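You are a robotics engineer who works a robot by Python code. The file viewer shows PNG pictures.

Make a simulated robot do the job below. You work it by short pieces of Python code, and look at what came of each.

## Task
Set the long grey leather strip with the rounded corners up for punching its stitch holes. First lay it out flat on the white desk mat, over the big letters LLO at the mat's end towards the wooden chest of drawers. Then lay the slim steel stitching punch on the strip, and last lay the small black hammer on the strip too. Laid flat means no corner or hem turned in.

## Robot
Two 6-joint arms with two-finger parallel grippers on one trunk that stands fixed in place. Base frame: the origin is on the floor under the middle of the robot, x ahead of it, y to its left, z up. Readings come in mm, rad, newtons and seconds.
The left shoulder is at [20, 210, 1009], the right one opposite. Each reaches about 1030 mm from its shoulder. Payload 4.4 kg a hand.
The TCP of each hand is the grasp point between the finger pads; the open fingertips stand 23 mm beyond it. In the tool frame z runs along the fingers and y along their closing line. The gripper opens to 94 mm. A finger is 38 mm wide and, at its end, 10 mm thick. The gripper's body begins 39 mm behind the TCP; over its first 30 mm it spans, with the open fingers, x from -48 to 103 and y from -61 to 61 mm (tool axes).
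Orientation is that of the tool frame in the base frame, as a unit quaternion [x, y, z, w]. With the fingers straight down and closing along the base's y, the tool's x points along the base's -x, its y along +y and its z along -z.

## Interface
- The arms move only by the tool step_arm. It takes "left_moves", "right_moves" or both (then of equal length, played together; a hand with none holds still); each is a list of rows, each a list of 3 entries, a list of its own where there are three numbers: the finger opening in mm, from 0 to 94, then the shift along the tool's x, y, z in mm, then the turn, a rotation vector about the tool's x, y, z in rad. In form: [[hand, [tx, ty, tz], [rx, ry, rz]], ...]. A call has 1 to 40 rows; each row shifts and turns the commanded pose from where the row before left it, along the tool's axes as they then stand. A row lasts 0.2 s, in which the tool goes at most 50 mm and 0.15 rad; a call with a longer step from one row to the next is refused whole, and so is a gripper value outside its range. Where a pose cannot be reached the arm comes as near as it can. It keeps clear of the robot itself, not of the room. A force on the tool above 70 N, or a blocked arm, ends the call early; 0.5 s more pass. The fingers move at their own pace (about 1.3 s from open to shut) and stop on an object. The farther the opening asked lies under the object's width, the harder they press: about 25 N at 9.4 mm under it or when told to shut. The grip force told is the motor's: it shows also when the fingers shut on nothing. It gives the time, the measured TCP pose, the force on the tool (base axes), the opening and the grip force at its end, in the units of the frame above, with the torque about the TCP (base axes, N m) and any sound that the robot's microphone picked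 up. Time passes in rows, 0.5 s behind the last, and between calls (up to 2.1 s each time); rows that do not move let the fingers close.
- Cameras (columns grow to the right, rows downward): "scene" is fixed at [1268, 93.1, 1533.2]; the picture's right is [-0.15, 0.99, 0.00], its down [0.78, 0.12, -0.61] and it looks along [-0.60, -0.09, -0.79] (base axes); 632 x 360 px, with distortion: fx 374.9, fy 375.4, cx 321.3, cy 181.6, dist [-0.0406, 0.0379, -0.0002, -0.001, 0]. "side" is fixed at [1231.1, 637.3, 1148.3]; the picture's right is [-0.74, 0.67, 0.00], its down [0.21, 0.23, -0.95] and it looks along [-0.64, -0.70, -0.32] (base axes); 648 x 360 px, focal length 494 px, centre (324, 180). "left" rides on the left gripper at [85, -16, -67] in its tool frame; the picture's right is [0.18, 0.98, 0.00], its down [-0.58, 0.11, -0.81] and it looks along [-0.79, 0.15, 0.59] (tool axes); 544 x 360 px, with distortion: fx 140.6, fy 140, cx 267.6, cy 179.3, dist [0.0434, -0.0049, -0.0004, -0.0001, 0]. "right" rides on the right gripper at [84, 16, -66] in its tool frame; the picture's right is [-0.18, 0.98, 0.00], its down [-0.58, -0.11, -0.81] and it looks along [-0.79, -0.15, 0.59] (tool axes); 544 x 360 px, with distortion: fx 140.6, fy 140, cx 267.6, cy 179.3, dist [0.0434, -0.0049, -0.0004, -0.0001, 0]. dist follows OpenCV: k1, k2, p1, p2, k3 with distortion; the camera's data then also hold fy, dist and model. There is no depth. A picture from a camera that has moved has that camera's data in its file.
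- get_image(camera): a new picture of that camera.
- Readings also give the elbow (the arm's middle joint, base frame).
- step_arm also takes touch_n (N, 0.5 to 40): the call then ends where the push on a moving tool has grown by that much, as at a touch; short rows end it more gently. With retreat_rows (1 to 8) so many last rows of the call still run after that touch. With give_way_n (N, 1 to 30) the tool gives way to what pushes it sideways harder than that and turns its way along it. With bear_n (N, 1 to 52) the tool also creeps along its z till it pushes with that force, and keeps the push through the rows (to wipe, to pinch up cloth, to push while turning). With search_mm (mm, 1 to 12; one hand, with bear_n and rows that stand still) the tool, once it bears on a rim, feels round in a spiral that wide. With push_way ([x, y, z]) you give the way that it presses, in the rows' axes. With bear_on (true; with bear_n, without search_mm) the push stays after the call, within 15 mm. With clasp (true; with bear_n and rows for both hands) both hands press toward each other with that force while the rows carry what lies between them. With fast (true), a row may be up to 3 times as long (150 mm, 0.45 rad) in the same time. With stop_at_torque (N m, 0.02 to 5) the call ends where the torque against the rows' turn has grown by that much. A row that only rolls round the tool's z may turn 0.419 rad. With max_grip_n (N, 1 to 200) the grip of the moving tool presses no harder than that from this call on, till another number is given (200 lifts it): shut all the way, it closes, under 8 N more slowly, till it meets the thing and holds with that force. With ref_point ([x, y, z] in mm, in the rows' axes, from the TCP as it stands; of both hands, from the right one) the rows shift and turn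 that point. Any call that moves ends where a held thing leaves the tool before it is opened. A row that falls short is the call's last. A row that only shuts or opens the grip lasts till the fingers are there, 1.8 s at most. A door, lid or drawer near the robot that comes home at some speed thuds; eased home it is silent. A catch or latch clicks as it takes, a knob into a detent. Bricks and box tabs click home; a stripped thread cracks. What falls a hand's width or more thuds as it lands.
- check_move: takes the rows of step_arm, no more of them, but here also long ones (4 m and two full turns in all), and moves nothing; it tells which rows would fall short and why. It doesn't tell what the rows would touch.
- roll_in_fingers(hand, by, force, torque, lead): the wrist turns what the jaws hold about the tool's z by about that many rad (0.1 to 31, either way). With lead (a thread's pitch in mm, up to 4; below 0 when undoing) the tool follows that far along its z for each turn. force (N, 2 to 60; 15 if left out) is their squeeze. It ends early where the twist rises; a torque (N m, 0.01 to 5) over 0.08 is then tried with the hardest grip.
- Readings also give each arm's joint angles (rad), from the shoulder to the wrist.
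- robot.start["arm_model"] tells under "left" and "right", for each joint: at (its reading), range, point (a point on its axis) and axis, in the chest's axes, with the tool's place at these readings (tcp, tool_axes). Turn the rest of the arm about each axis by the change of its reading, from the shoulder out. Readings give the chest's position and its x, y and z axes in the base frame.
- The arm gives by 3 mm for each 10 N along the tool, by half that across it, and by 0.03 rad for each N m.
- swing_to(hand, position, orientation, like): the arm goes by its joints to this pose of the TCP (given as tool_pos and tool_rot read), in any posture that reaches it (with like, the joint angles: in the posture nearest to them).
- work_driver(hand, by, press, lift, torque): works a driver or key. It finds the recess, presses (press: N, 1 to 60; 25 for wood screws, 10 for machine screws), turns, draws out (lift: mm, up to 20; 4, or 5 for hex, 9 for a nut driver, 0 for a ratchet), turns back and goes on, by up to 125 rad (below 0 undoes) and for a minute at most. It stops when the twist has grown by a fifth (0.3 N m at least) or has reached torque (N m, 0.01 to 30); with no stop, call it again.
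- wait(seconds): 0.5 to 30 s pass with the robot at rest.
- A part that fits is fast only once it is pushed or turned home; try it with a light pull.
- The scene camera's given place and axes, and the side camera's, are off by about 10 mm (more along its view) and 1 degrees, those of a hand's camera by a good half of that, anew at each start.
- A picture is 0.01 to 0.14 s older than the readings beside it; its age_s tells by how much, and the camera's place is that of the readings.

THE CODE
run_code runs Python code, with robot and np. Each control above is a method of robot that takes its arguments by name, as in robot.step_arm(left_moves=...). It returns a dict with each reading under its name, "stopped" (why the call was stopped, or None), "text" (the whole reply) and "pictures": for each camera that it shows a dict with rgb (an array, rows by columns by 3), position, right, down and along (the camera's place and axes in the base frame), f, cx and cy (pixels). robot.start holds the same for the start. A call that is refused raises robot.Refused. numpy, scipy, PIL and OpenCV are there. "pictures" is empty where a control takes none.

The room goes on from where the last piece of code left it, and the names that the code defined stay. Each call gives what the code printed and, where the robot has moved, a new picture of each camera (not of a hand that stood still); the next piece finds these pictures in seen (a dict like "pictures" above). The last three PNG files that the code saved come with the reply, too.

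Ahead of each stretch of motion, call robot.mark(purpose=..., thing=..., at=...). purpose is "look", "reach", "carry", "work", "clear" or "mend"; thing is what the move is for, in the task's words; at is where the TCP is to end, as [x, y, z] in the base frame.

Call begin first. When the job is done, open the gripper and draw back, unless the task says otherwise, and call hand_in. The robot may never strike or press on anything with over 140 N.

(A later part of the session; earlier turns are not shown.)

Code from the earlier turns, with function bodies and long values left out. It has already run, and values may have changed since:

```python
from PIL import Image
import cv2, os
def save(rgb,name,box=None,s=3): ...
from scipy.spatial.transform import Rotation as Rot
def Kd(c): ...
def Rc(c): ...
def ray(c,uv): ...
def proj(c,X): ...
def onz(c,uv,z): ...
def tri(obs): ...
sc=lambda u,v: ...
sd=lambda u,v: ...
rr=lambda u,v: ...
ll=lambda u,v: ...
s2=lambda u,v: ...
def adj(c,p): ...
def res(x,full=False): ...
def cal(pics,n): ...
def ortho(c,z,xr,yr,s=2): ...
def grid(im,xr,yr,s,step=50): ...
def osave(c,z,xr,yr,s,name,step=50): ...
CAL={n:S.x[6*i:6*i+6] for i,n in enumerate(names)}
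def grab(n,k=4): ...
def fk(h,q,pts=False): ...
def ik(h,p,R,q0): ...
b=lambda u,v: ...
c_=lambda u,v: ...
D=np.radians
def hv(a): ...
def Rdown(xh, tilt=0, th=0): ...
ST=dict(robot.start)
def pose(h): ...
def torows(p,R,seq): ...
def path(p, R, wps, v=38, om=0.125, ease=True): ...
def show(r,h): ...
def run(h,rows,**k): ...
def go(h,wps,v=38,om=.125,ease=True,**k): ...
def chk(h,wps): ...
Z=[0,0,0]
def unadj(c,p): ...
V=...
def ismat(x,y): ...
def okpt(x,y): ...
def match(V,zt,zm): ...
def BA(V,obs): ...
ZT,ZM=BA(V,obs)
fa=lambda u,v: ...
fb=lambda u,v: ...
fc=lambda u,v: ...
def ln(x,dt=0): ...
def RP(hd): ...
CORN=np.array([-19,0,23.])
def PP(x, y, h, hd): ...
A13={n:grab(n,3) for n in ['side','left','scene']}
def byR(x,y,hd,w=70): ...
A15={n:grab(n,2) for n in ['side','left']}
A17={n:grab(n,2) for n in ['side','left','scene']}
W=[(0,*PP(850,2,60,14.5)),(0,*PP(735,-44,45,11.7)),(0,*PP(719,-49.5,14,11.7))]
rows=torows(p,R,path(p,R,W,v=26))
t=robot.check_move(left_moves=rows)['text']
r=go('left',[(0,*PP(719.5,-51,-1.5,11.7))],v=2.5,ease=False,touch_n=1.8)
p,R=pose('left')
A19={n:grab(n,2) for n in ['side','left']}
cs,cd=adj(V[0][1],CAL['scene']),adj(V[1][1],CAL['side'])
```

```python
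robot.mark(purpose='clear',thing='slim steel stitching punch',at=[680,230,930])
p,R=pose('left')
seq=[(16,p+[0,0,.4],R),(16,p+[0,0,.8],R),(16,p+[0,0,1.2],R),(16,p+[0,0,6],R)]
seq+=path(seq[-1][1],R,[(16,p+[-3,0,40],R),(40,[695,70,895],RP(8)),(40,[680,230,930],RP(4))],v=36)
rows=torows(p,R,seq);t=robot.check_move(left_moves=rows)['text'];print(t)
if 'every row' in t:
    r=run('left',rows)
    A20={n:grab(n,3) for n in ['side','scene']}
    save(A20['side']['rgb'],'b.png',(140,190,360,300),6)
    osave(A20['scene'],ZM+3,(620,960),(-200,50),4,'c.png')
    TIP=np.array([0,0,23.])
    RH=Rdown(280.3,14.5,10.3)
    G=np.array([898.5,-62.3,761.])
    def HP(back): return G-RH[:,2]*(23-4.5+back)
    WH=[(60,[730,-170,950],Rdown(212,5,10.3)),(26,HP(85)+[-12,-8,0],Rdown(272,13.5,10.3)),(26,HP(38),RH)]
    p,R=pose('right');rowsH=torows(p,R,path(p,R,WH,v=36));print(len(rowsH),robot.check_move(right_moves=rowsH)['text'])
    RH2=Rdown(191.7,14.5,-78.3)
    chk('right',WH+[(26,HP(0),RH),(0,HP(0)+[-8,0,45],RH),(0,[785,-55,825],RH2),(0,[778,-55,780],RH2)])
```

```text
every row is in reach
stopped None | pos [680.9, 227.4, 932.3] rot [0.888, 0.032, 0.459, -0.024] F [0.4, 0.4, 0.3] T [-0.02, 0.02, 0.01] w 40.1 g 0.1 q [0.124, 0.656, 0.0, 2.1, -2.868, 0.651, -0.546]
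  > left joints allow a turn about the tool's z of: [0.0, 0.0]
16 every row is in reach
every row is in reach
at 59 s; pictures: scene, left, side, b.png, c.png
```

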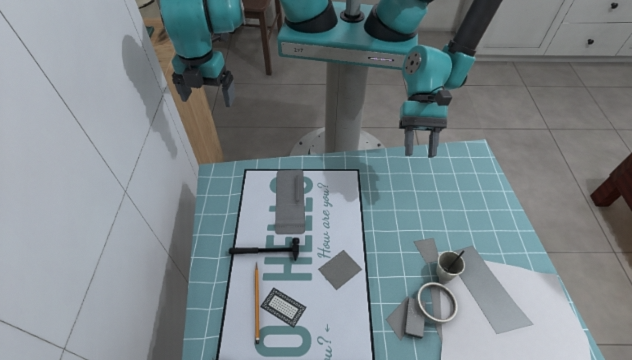

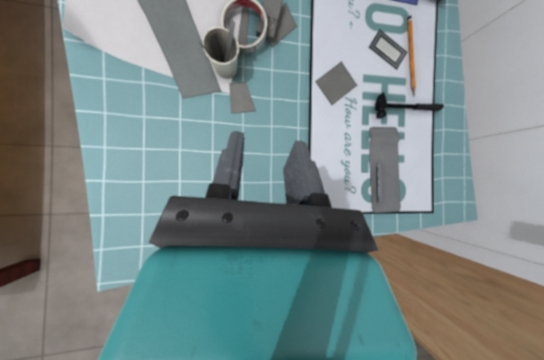

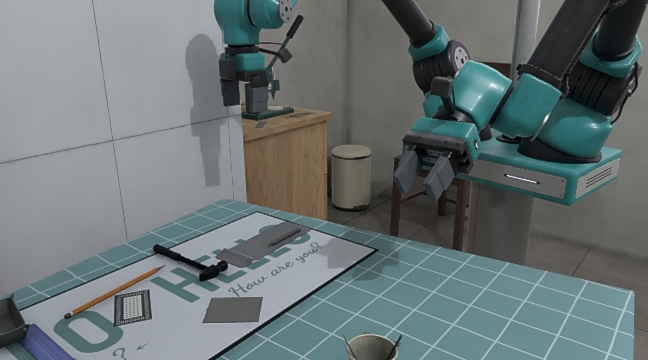

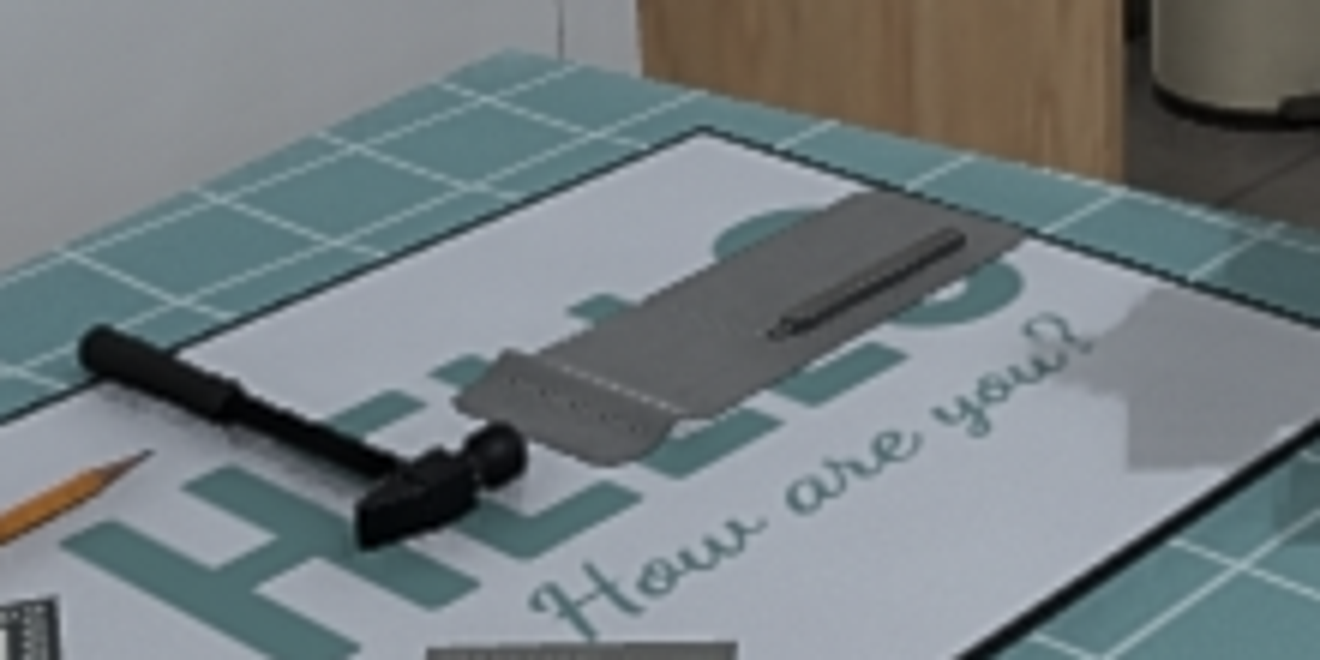

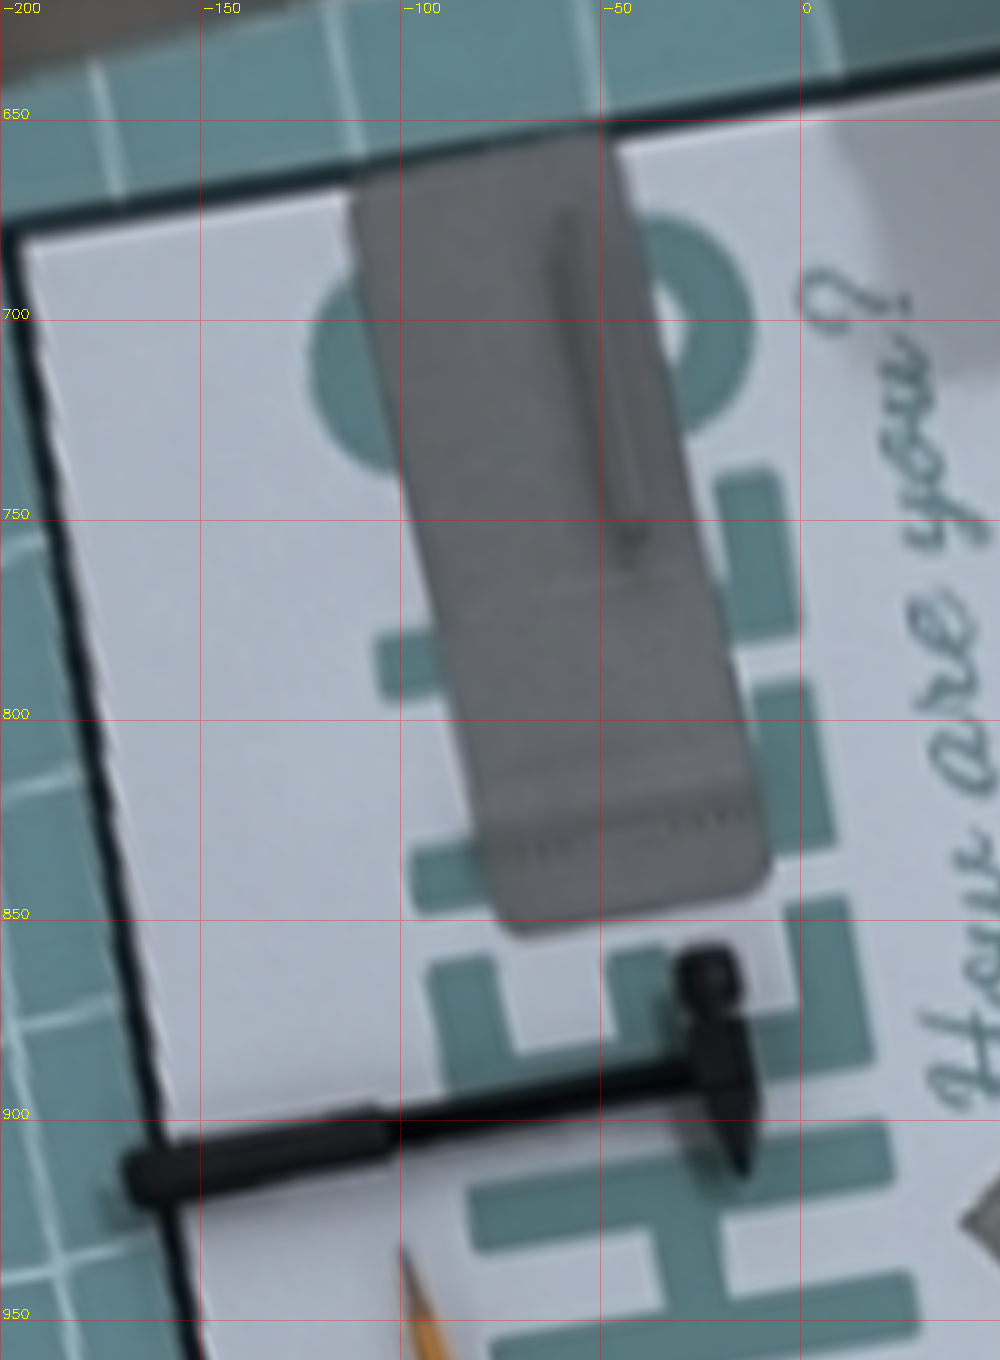

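```python
robot.mark(purpose='reach',thing='small black hammer',at=[round(float(v)) for v in HP(0)])
r=run('right',rowsH)
A21={n:grab(n,3) for n in ['side','right','scene']}
raw=unadj(A21['right'],CAL['right'])
def marks(c,h,box,s,name):
    p,R=pose(h);w=ST[h+'_width']/2
    im=np.array(Image.fromarray(c['rgb'].astype(np.uint8)).crop(box).resize((int((box[2]-box[0])*s),int((box[3]-box[1])*s)),Image.BICUBIC))
    for x in (-18,18):
        for y in (-w,w):
            u=(proj(c,p+R@np.array([x,y,23]))[0]+.5-np.array(box[:2]))*s;cv2.circle(im,(int(u[0]),int(u[1])),3,(255,0,0),-1)
    Image.fromarray(im).save(name)
marks(raw,'right',(170,20,370,200),6,'a.png')
marks(A21['side'],'right',(130,180,270,300),8,'b.png')
osave(raw,761,(830,970),(-170,20),6,'c.png',step=10)
```

```text
stopped None | pos [883.9, -65.9, 814.3] rot [0.761, -0.636, 0.08, -0.098] F [0.3, -0.2, -0.4] T [0.03, -0.02, 0.0] w 26.2 g 0.0 q [-0.222, 1.384, 0.0, 0.684, -0.431, 0.93, -1.337]
  > right joints allow a turn about the tool's z of: [4.363, -1.571]
at 63 s; pictures: scene, right, side, a.png, b.png, c.png
```

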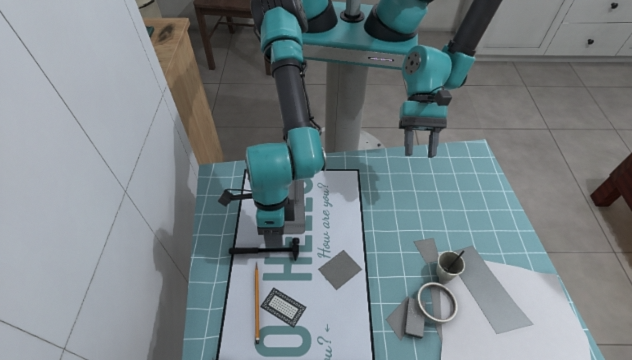

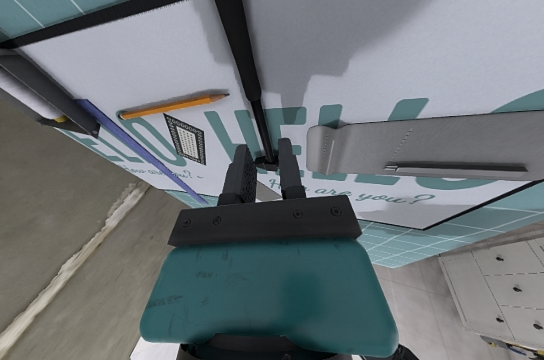

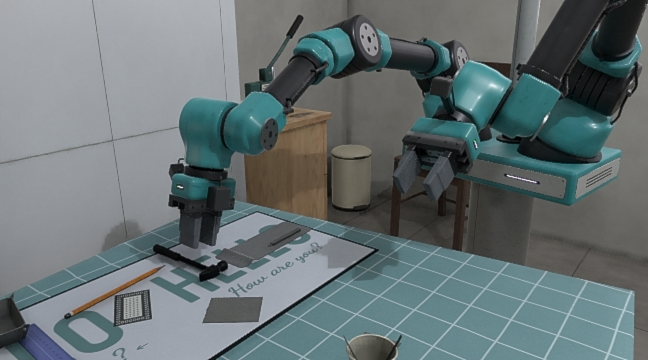

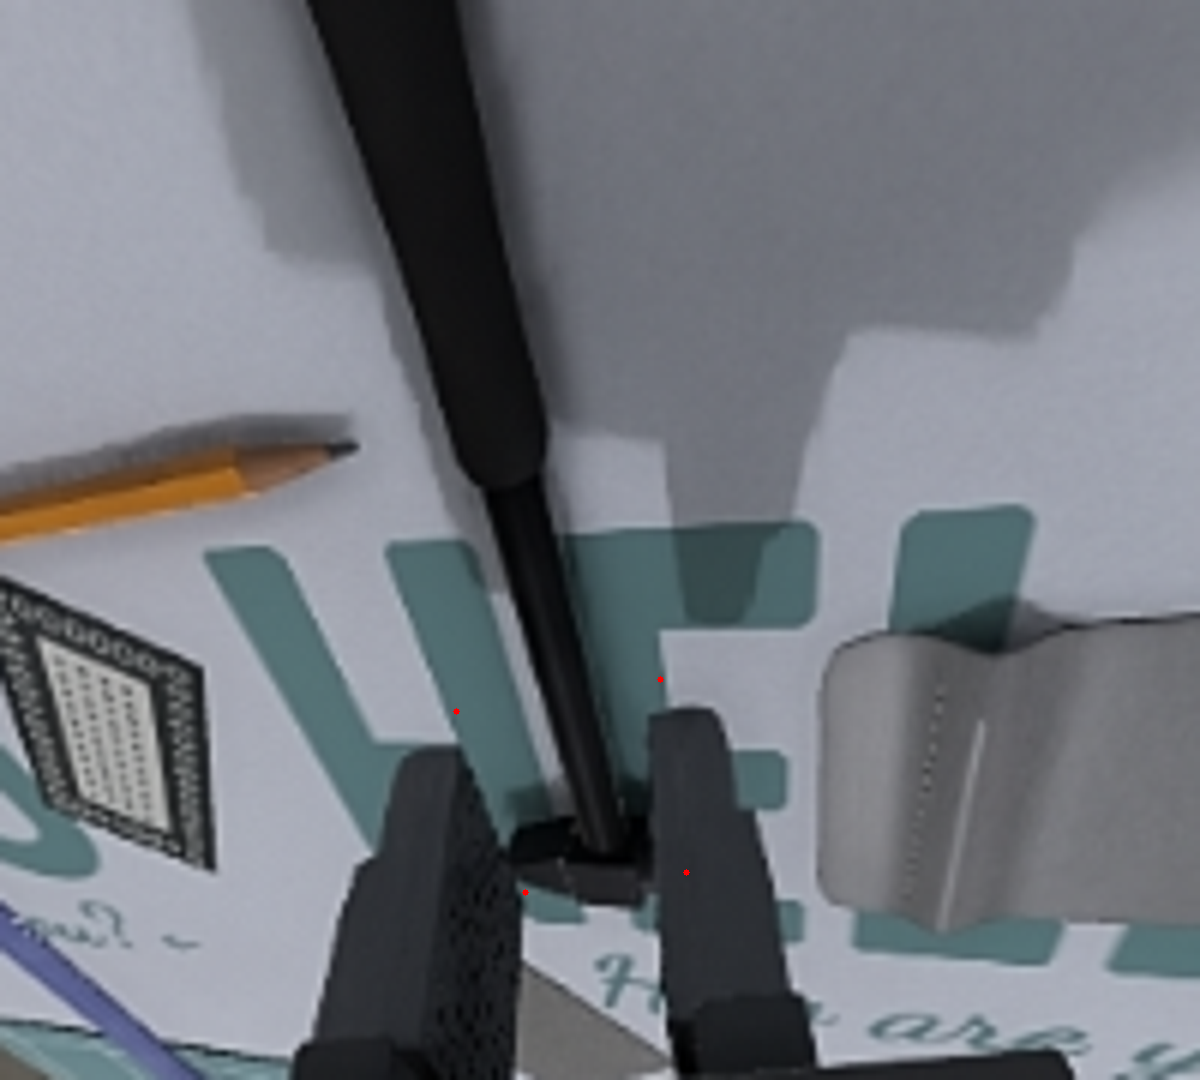

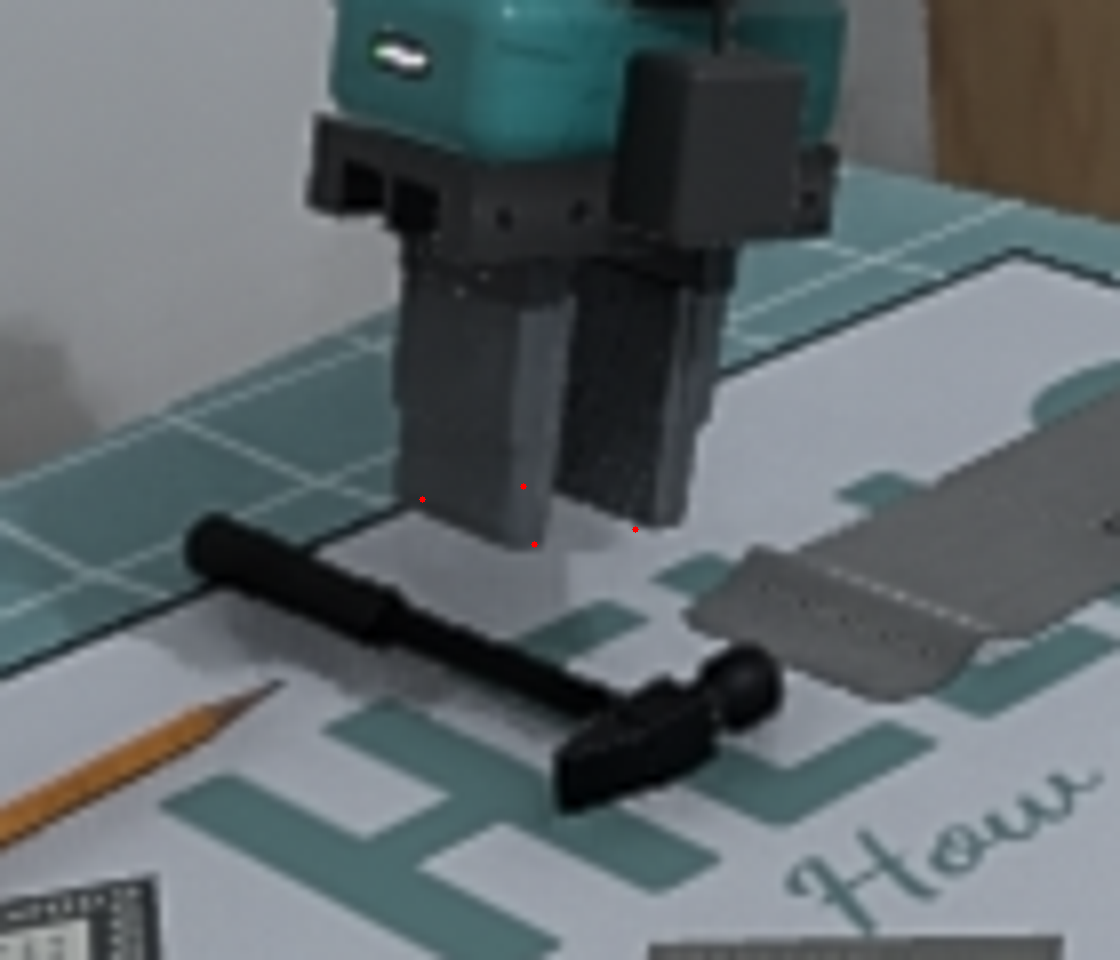

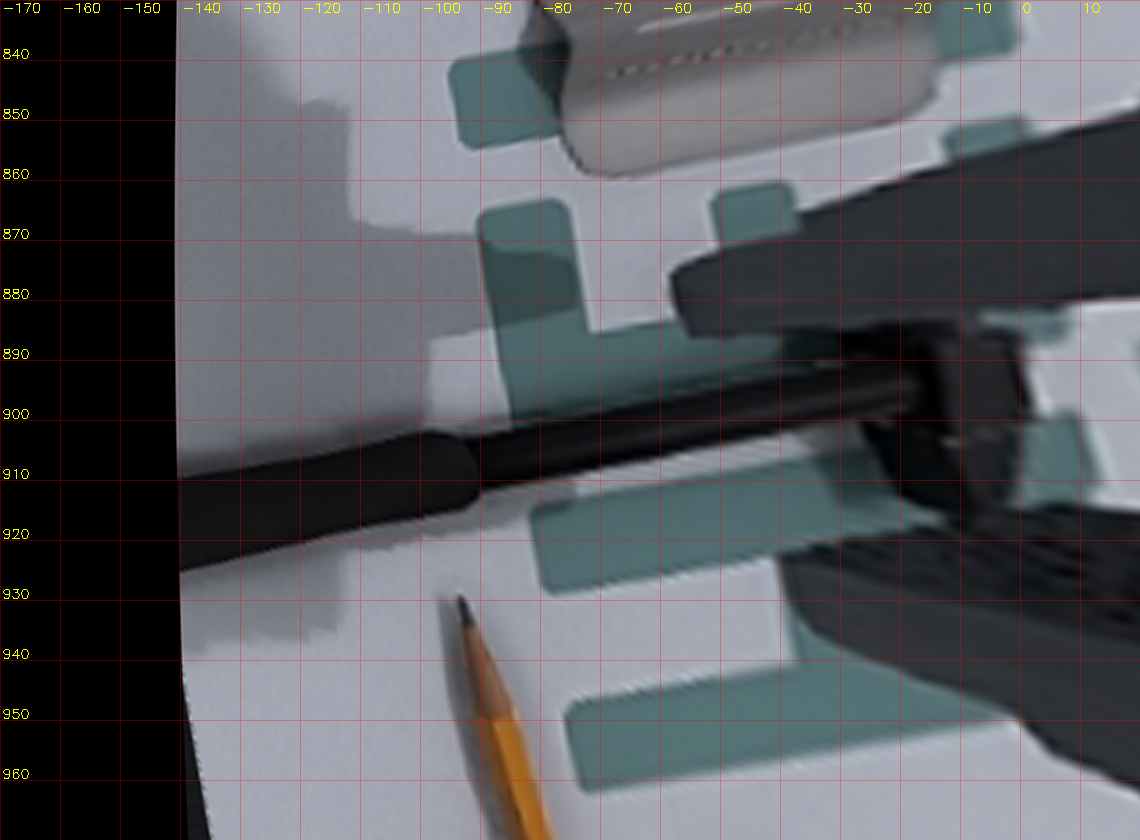

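```python
G=np.array([901,-61.5,761.])
p,R=pose('right')
seq=path(p,R,[(26,HP(20),RH),(18,HP(-5),RH)],v=4,ease=False)
r=run('right',torows(p,R,seq),touch_n=2)
p,R=pose('right');print('tip',p+R@TIP)
A22={n:grab(n,2) for n in ['side','right']}
raw=unadj(A22['right'],CAL['right'])
marks(raw,'right',(170,20,370,200),6,'a.png')
marks(A22['side'],'right',(130,180,270,300),8,'b.png')
```

```text
stopped stopped in row 11 (right hand): the force on the tool changed by as much as was asked; the commanded pose now lies on the row's line, as far along as the tool got | pos [897.3, -62.9, 779.9] rot [0.761, -0.636, 0.083, -0.096] F [-0.1, 0.2, 1.5] T [-0.03, 0.07, 0.0] w 18.1 g 0.3 q [-0.209, 1.559, 0.0, 0.375, -0.403, 1.051, -1.408]
  > right joints allow a turn about the tool's z of: [4.363, -1.571]
  > stopped in row 11 (right hand): the force on the tool changed by as much as was asked; the commanded pose now lies on the row's line, as far along as the tool got
tip [903.0157 -61.9674 757.641 ]
at 66 s; pictures: scene, right, side, a.png, b.png
```

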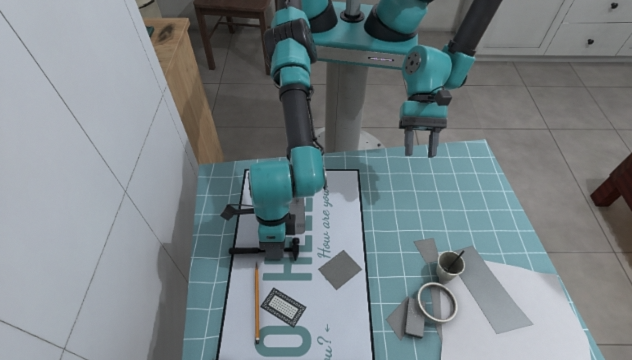

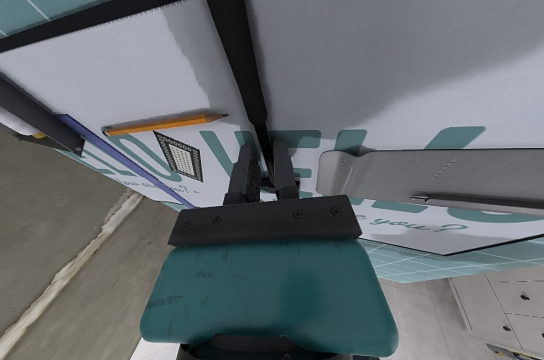

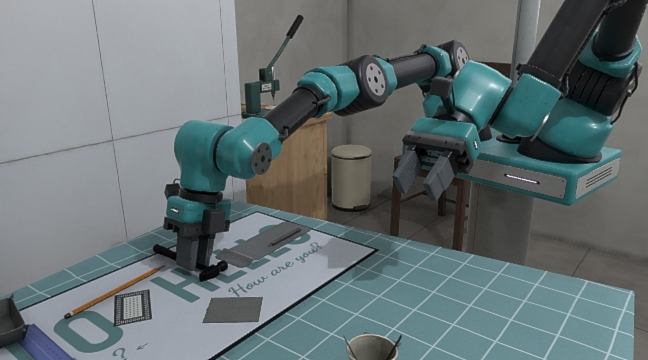

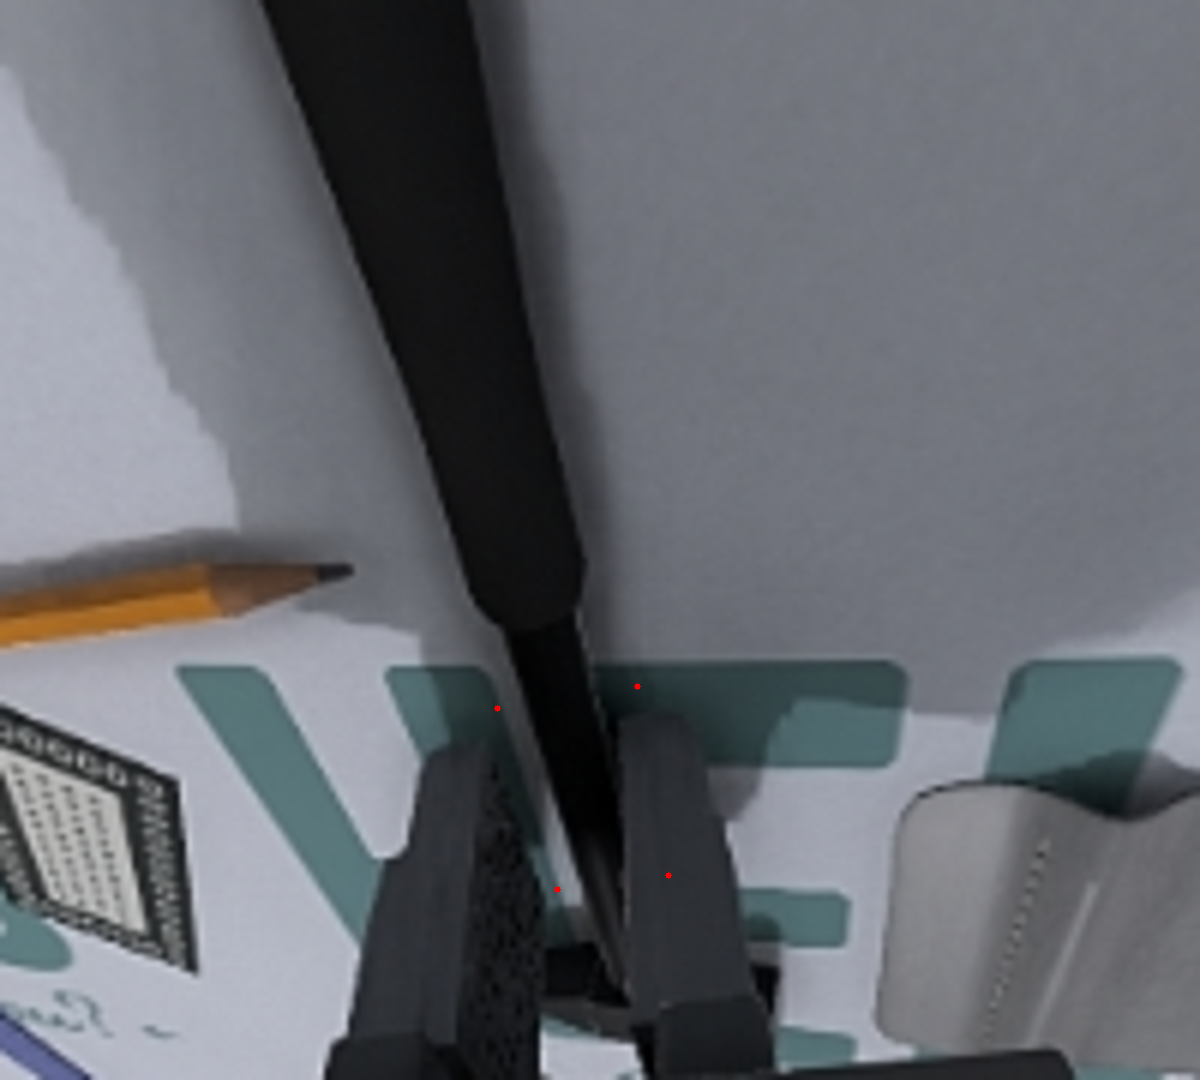

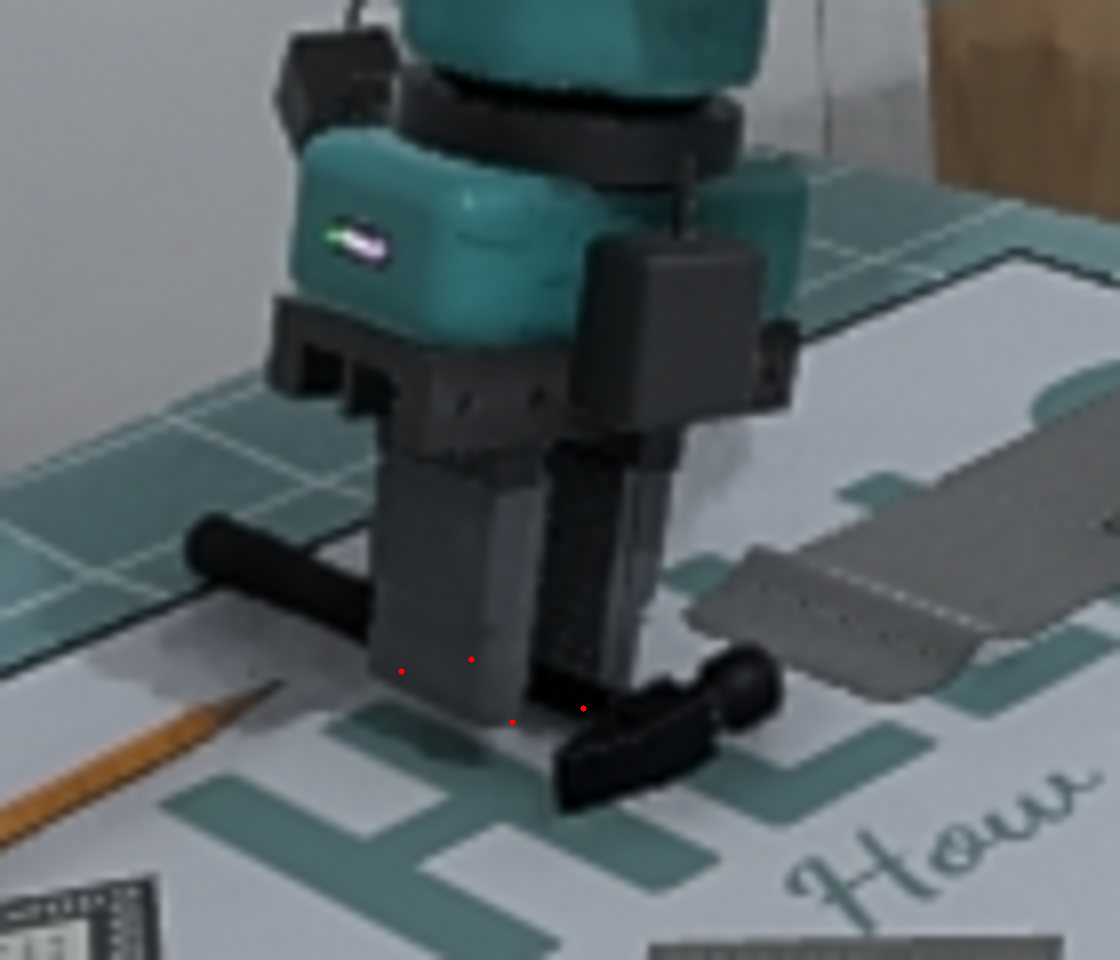

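```python
p,R=pose('right');p2=p-hv(10.3)*2+[0,0,-1.1]
rows=torows(p,R,[(13,p2,R)])+[[0,Z,Z]]
r=run('right',rows)
p,R=pose('right');print('tip',p+R@TIP);PG,RG=p.copy(),R.copy()
A23={n:grab(n,1) for n in ['side','right','scene']}
if r['right_width']>4:
    robot.mark(purpose='carry',thing='small black hammer',at=[778,-54,781])
    r=go('right',[(0,p+[-3,0,12],R),(0,p+[-14,0,42],R)],v=12)
A24={n:grab(n,2) for n in ['side','right','scene']}
save(A24['right']['rgb'],'a.png',(170,0,420,200),5)
save(A24['side']['rgb'],'b.png',(130,170,330,300),6)
```

```text
stopped None | pos [896.0, -62.4, 778.7] rot [0.761, -0.636, 0.083, -0.096] F [-0.4, -0.7, 0.3] T [-0.02, 0.0, 0.02] w 9.2 g 25.0 q [-0.209, 1.531, 0.0, 0.44, -0.412, 1.016, -1.393]
  > right joints allow a turn about the tool's z of: [4.363, -1.571]
tip [901.7157 -61.4674 756.441 ]
stopped None | pos [882.2, -61.6, 820.0] rot [0.761, -0.636, 0.084, -0.095] F [-0.1, -0.2, -1.5] T [-0.05, 0.01, 0.02] w 9.2 g 25.0 q [-0.23, 1.372, 0.0, 0.705, -0.445, 0.927, -1.319]
  > right joints allow a turn about the tool's z of: [4.189, -1.571]
at 68 s; pictures: scene, right, side, a.png, b.png
```

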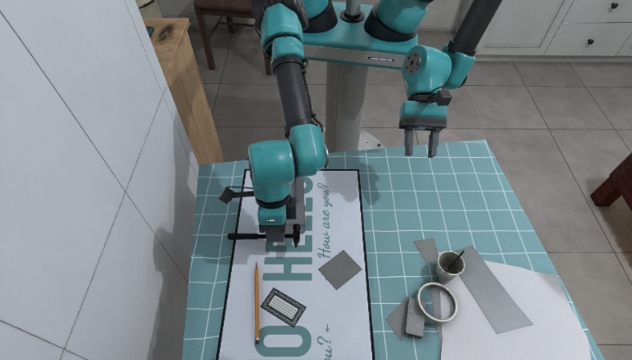

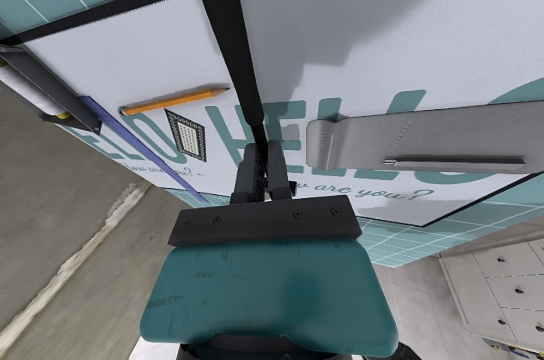

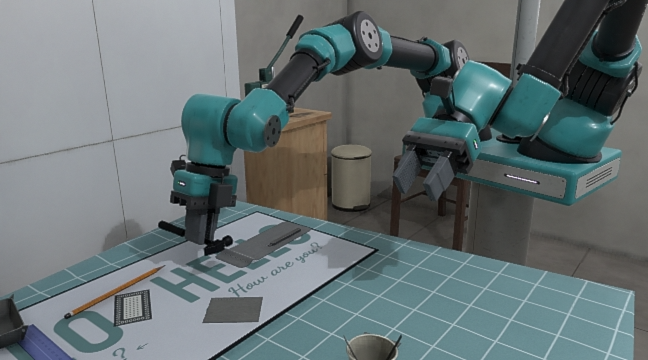

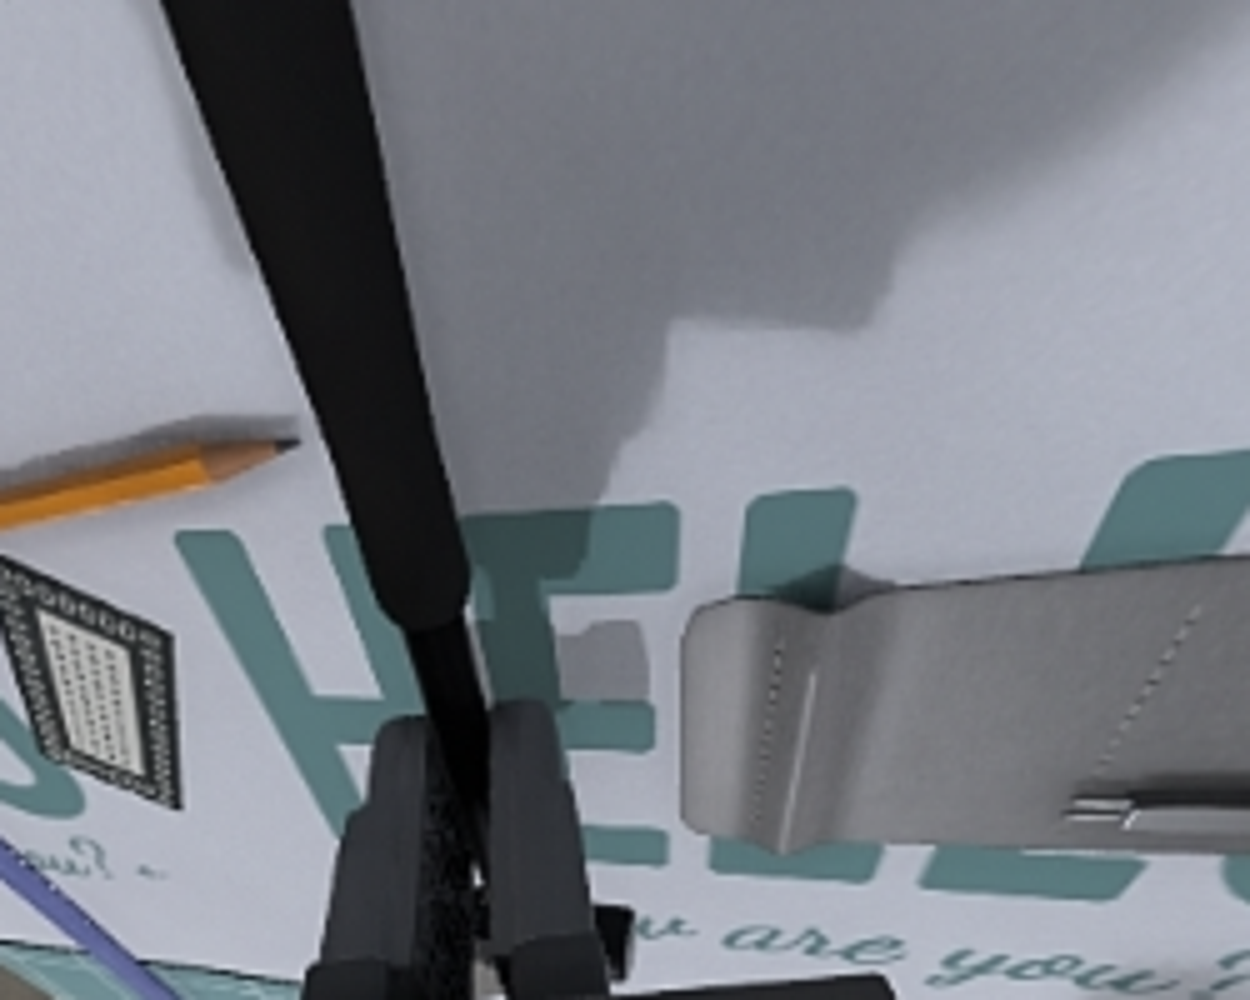

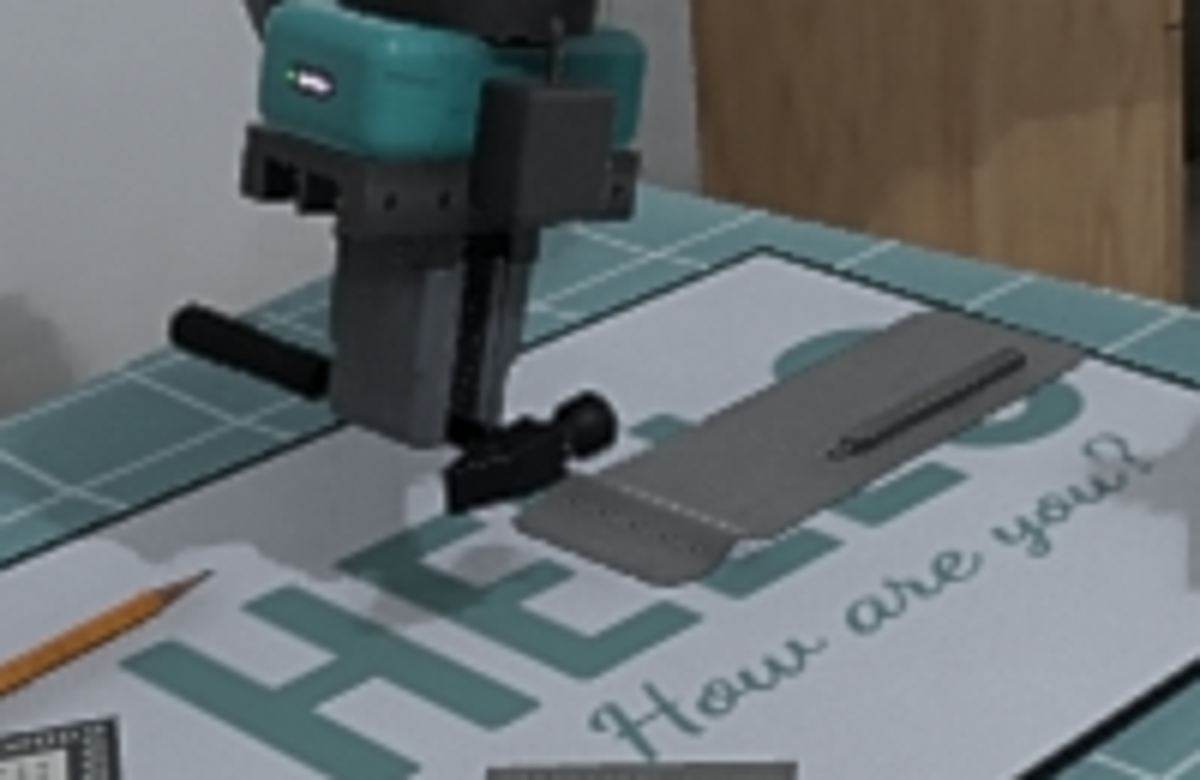

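```python
p,R=pose('right')
def HR(hd): return Rot.from_rotvec([0,0,D(hd-100.3)]).as_matrix()@RG
def HT(x,y,h,hd):
    R_=HR(hd);return np.array([x,y,760.8+h])-R_[:,2]*18.5,R_
W=[(0,*HT(800,-63,46,28)),(0,*HT(783,-64,20,15.2))]
rows=torows(p,R,path(p,R,W,v=22,om=.12));t=robot.check_move(right_moves=rows)['text'];print(t)
if 'every row' in t:
    r=run('right',rows)
    A25={n:grab(n,2) for n in ['side','right','scene','left']}
    save(A25['right']['rgb'],'a.png',(150,0,400,200),5)
    save(A25['side']['rgb'],'b.png',(180,170,360,300),7)
    save(A25['scene']['rgb'],'c.png',(240,140,340,250),9)
```

```text
every row is in reach
stopped None | pos [782.7, -61.0, 799.7] rot [-0.133, 0.983, -0.125, 0.014] F [-0.4, -0.3, -0.8] T [-0.02, 0.01, -0.02] w 9.2 g 24.7 q [-0.288, 1.236, 0.0, 1.173, -0.723, 0.993, 0.494]
  > right joints allow a turn about the tool's z of: [2.443, -3.491]
at 71 s; pictures: scene, right, side, a.png, b.png, c.png
```

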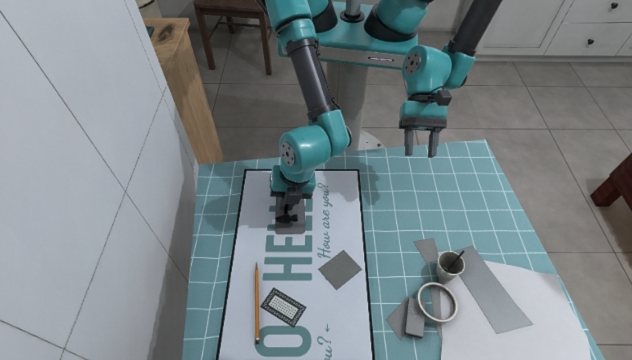

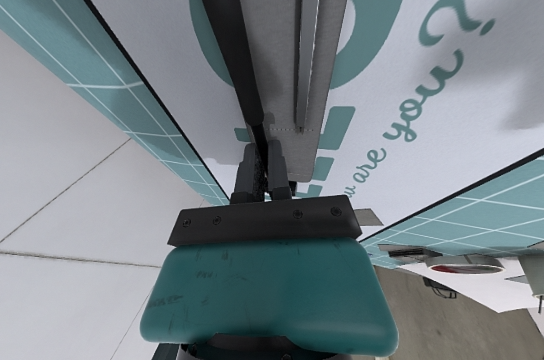

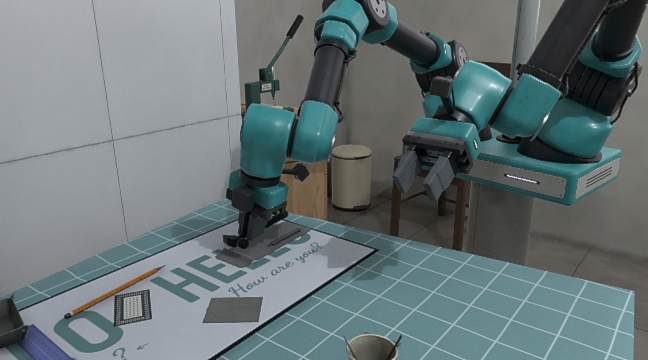

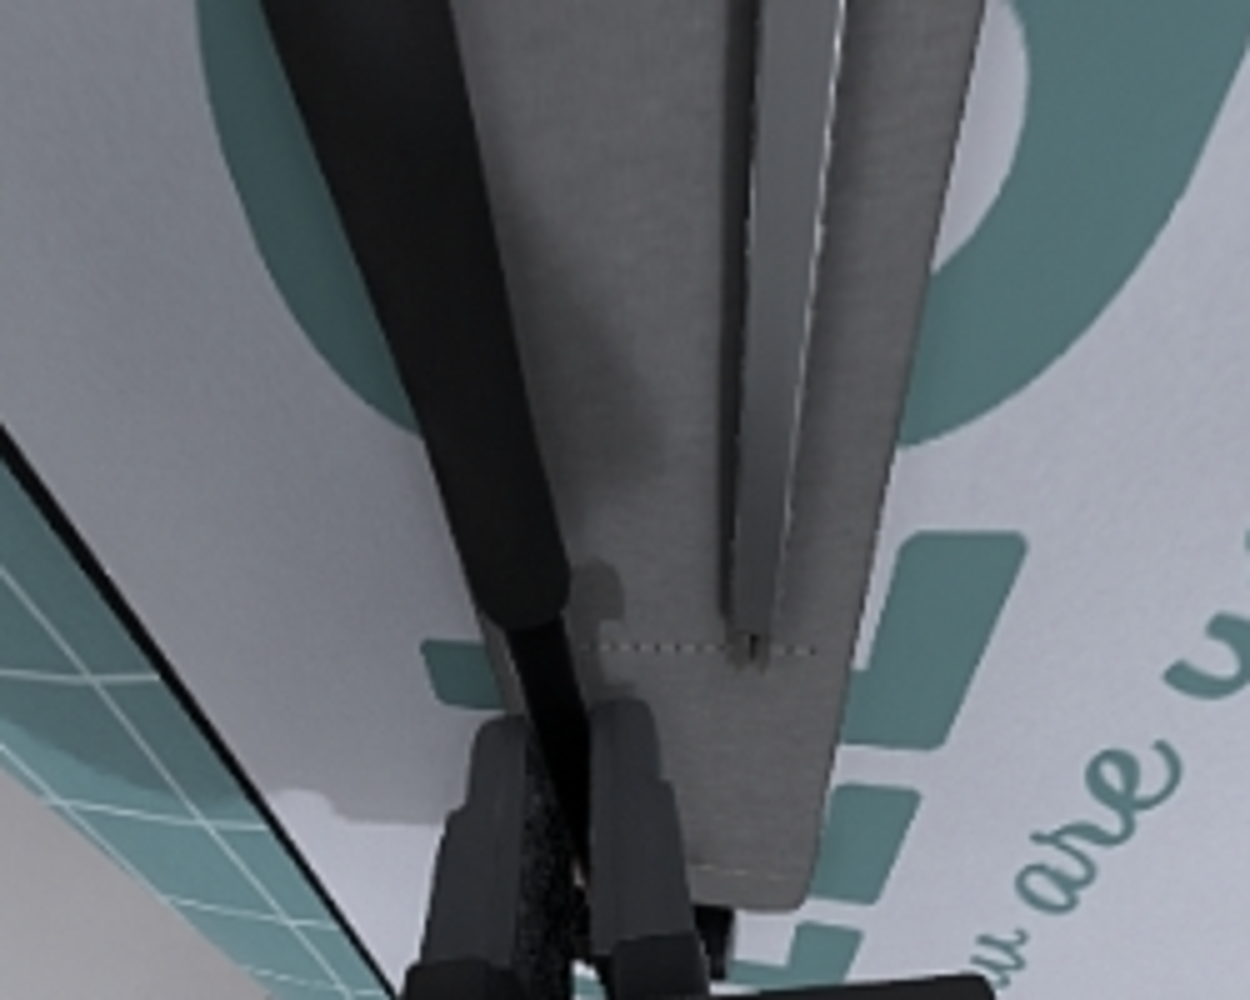

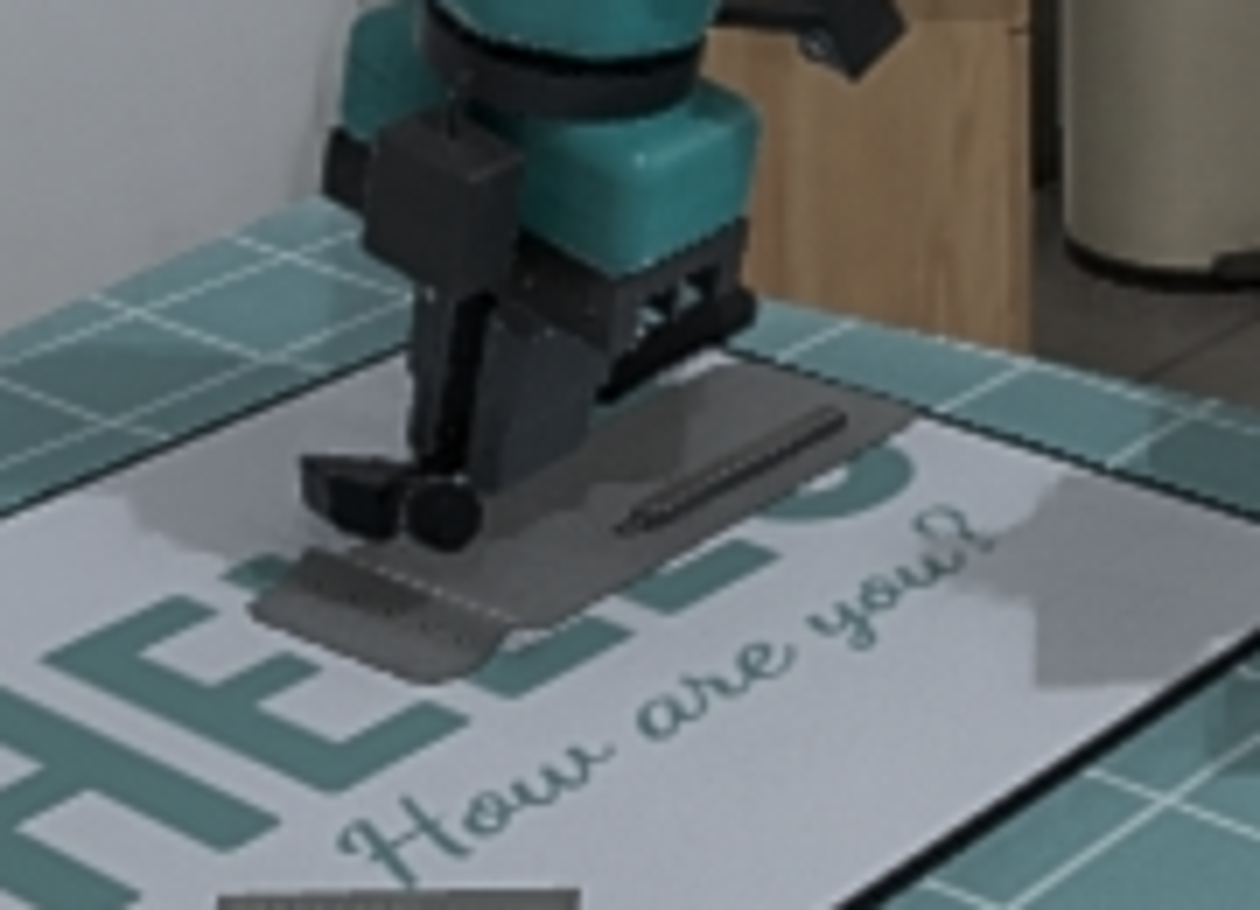

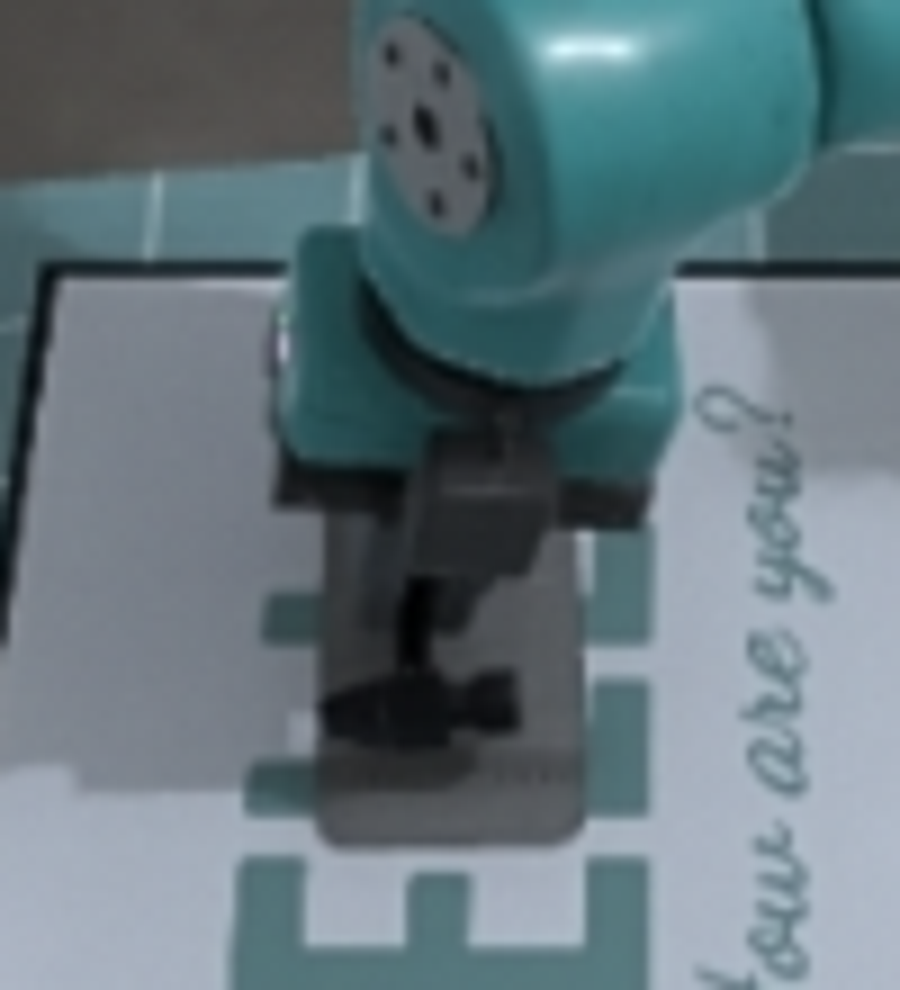

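```python
fs=lambda u,v:np.array((u/9+240-.5,v/9+140-.5)); fd=lambda u,v:np.array((u/7+180-.5,v/7+170-.5))
C0=np.array([751.5,-62,0]);st=lambda X:np.round([(X-C0)@hv(11.7),(X-C0)@hv(101.7),X[2]],1)
for nm,a,b_ in [('ball',(492,703),(444,514)),('peen top',(322,705),(302,456)),('crease+',(586,745),(511,627)),('crease-',(316,748),(305,549))]:
    X,er=tri([(A25['scene'],fs(*a)),(A25['side'],fd(*b_))]);print(nm,st(X),er)
print('punch tip',st(onz(A25['side'],fd(620,532),756)),'butt',st(onz(A25['side'],fd(838,412),757)))
raw=unadj(A25['right'],CAL['right'])
p,R=pose('right')
print('finger outer corners',[st(p+R@np.array([x,y,23])) for x in(-19,19) for y in (-14.6,14.6)])
print('punch tip (hand cam)',st(onz(raw,(752/5+150,655/5),756)),'strip edges',st(onz(raw,(857/5+150,650/5),753)),st(onz(raw,(485/5+150,650/5),753)))
```

```text
ball [ 71.5  13.9 780.8] [array([ 0.1, -0.3]), array([-0.3,  0.2])]
peen top [ 75.2 -30.2 786.7] [array([-0.1,  0.1]), array([ 0.1, -0.1])]
crease+ [ 73.   37.4 758.5] [array([-0.1,  0.2]), array([ 0.3, -0.2])]
crease- [ 72.1 -34.6 759.1] [array([-0.2,  0.4]), array([ 0.5, -0.3])]
punch tip [ 15.6  20.3 756. ] butt [-74.3  20.2 757. ]
finger outer corners [array([ 50.9, -24. , 781. ]), array([ 49. ,   4.2, 773.7]), array([ 13. , -26.4, 781.2]), array([ 11.1,   1.8, 773.9])]
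punch tip (hand cam) [ 22.1  13.6 756. ] strip edges [ 22.4  30.5 753. ] [ 26.1 -37.9 753. ]
at 71 s; pictures: none, as the robot has not moved
```

```python
p,R=pose('right');sh=hv(101.7)*2.5
r=go('right',[(0,p+sh+[0,0,-10],R),(0,p+sh+[0,0,-23],R)],v=3,ease=False,touch_n=3.5)
A26={n:grab(n,2) for n in ['side','right']}
save(A26['right']['rgb'],'a.png',(150,0,400,200),5)
save(A26['side']['rgb'],'b.png',(180,170,360,300),7)
```

```text
stopped stopped in row 8 (right hand): the force on the tool changed by as much as was asked; the commanded pose now lies on the row's line, as far along as the tool got | pos [781.3, -59.5, 780.4] rot [-0.134, 0.983, -0.125, 0.014] F [-0.5, 0.1, 1.0] T [-0.02, -0.01, 0.0] w 9.2 g 25.5 q [-0.281, 1.262, 0.0, 1.169, -0.737, 0.972, 0.508]
  > right joints allow a turn about the tool's z of: [2.443, -3.491]
  > stopped in row 8 (right hand): the force on the tool changed by as much as was asked; the commanded pose now lies on the row's line, as far along as the tool got
at 74 s; pictures: scene, right, side, a.png, b.png
```

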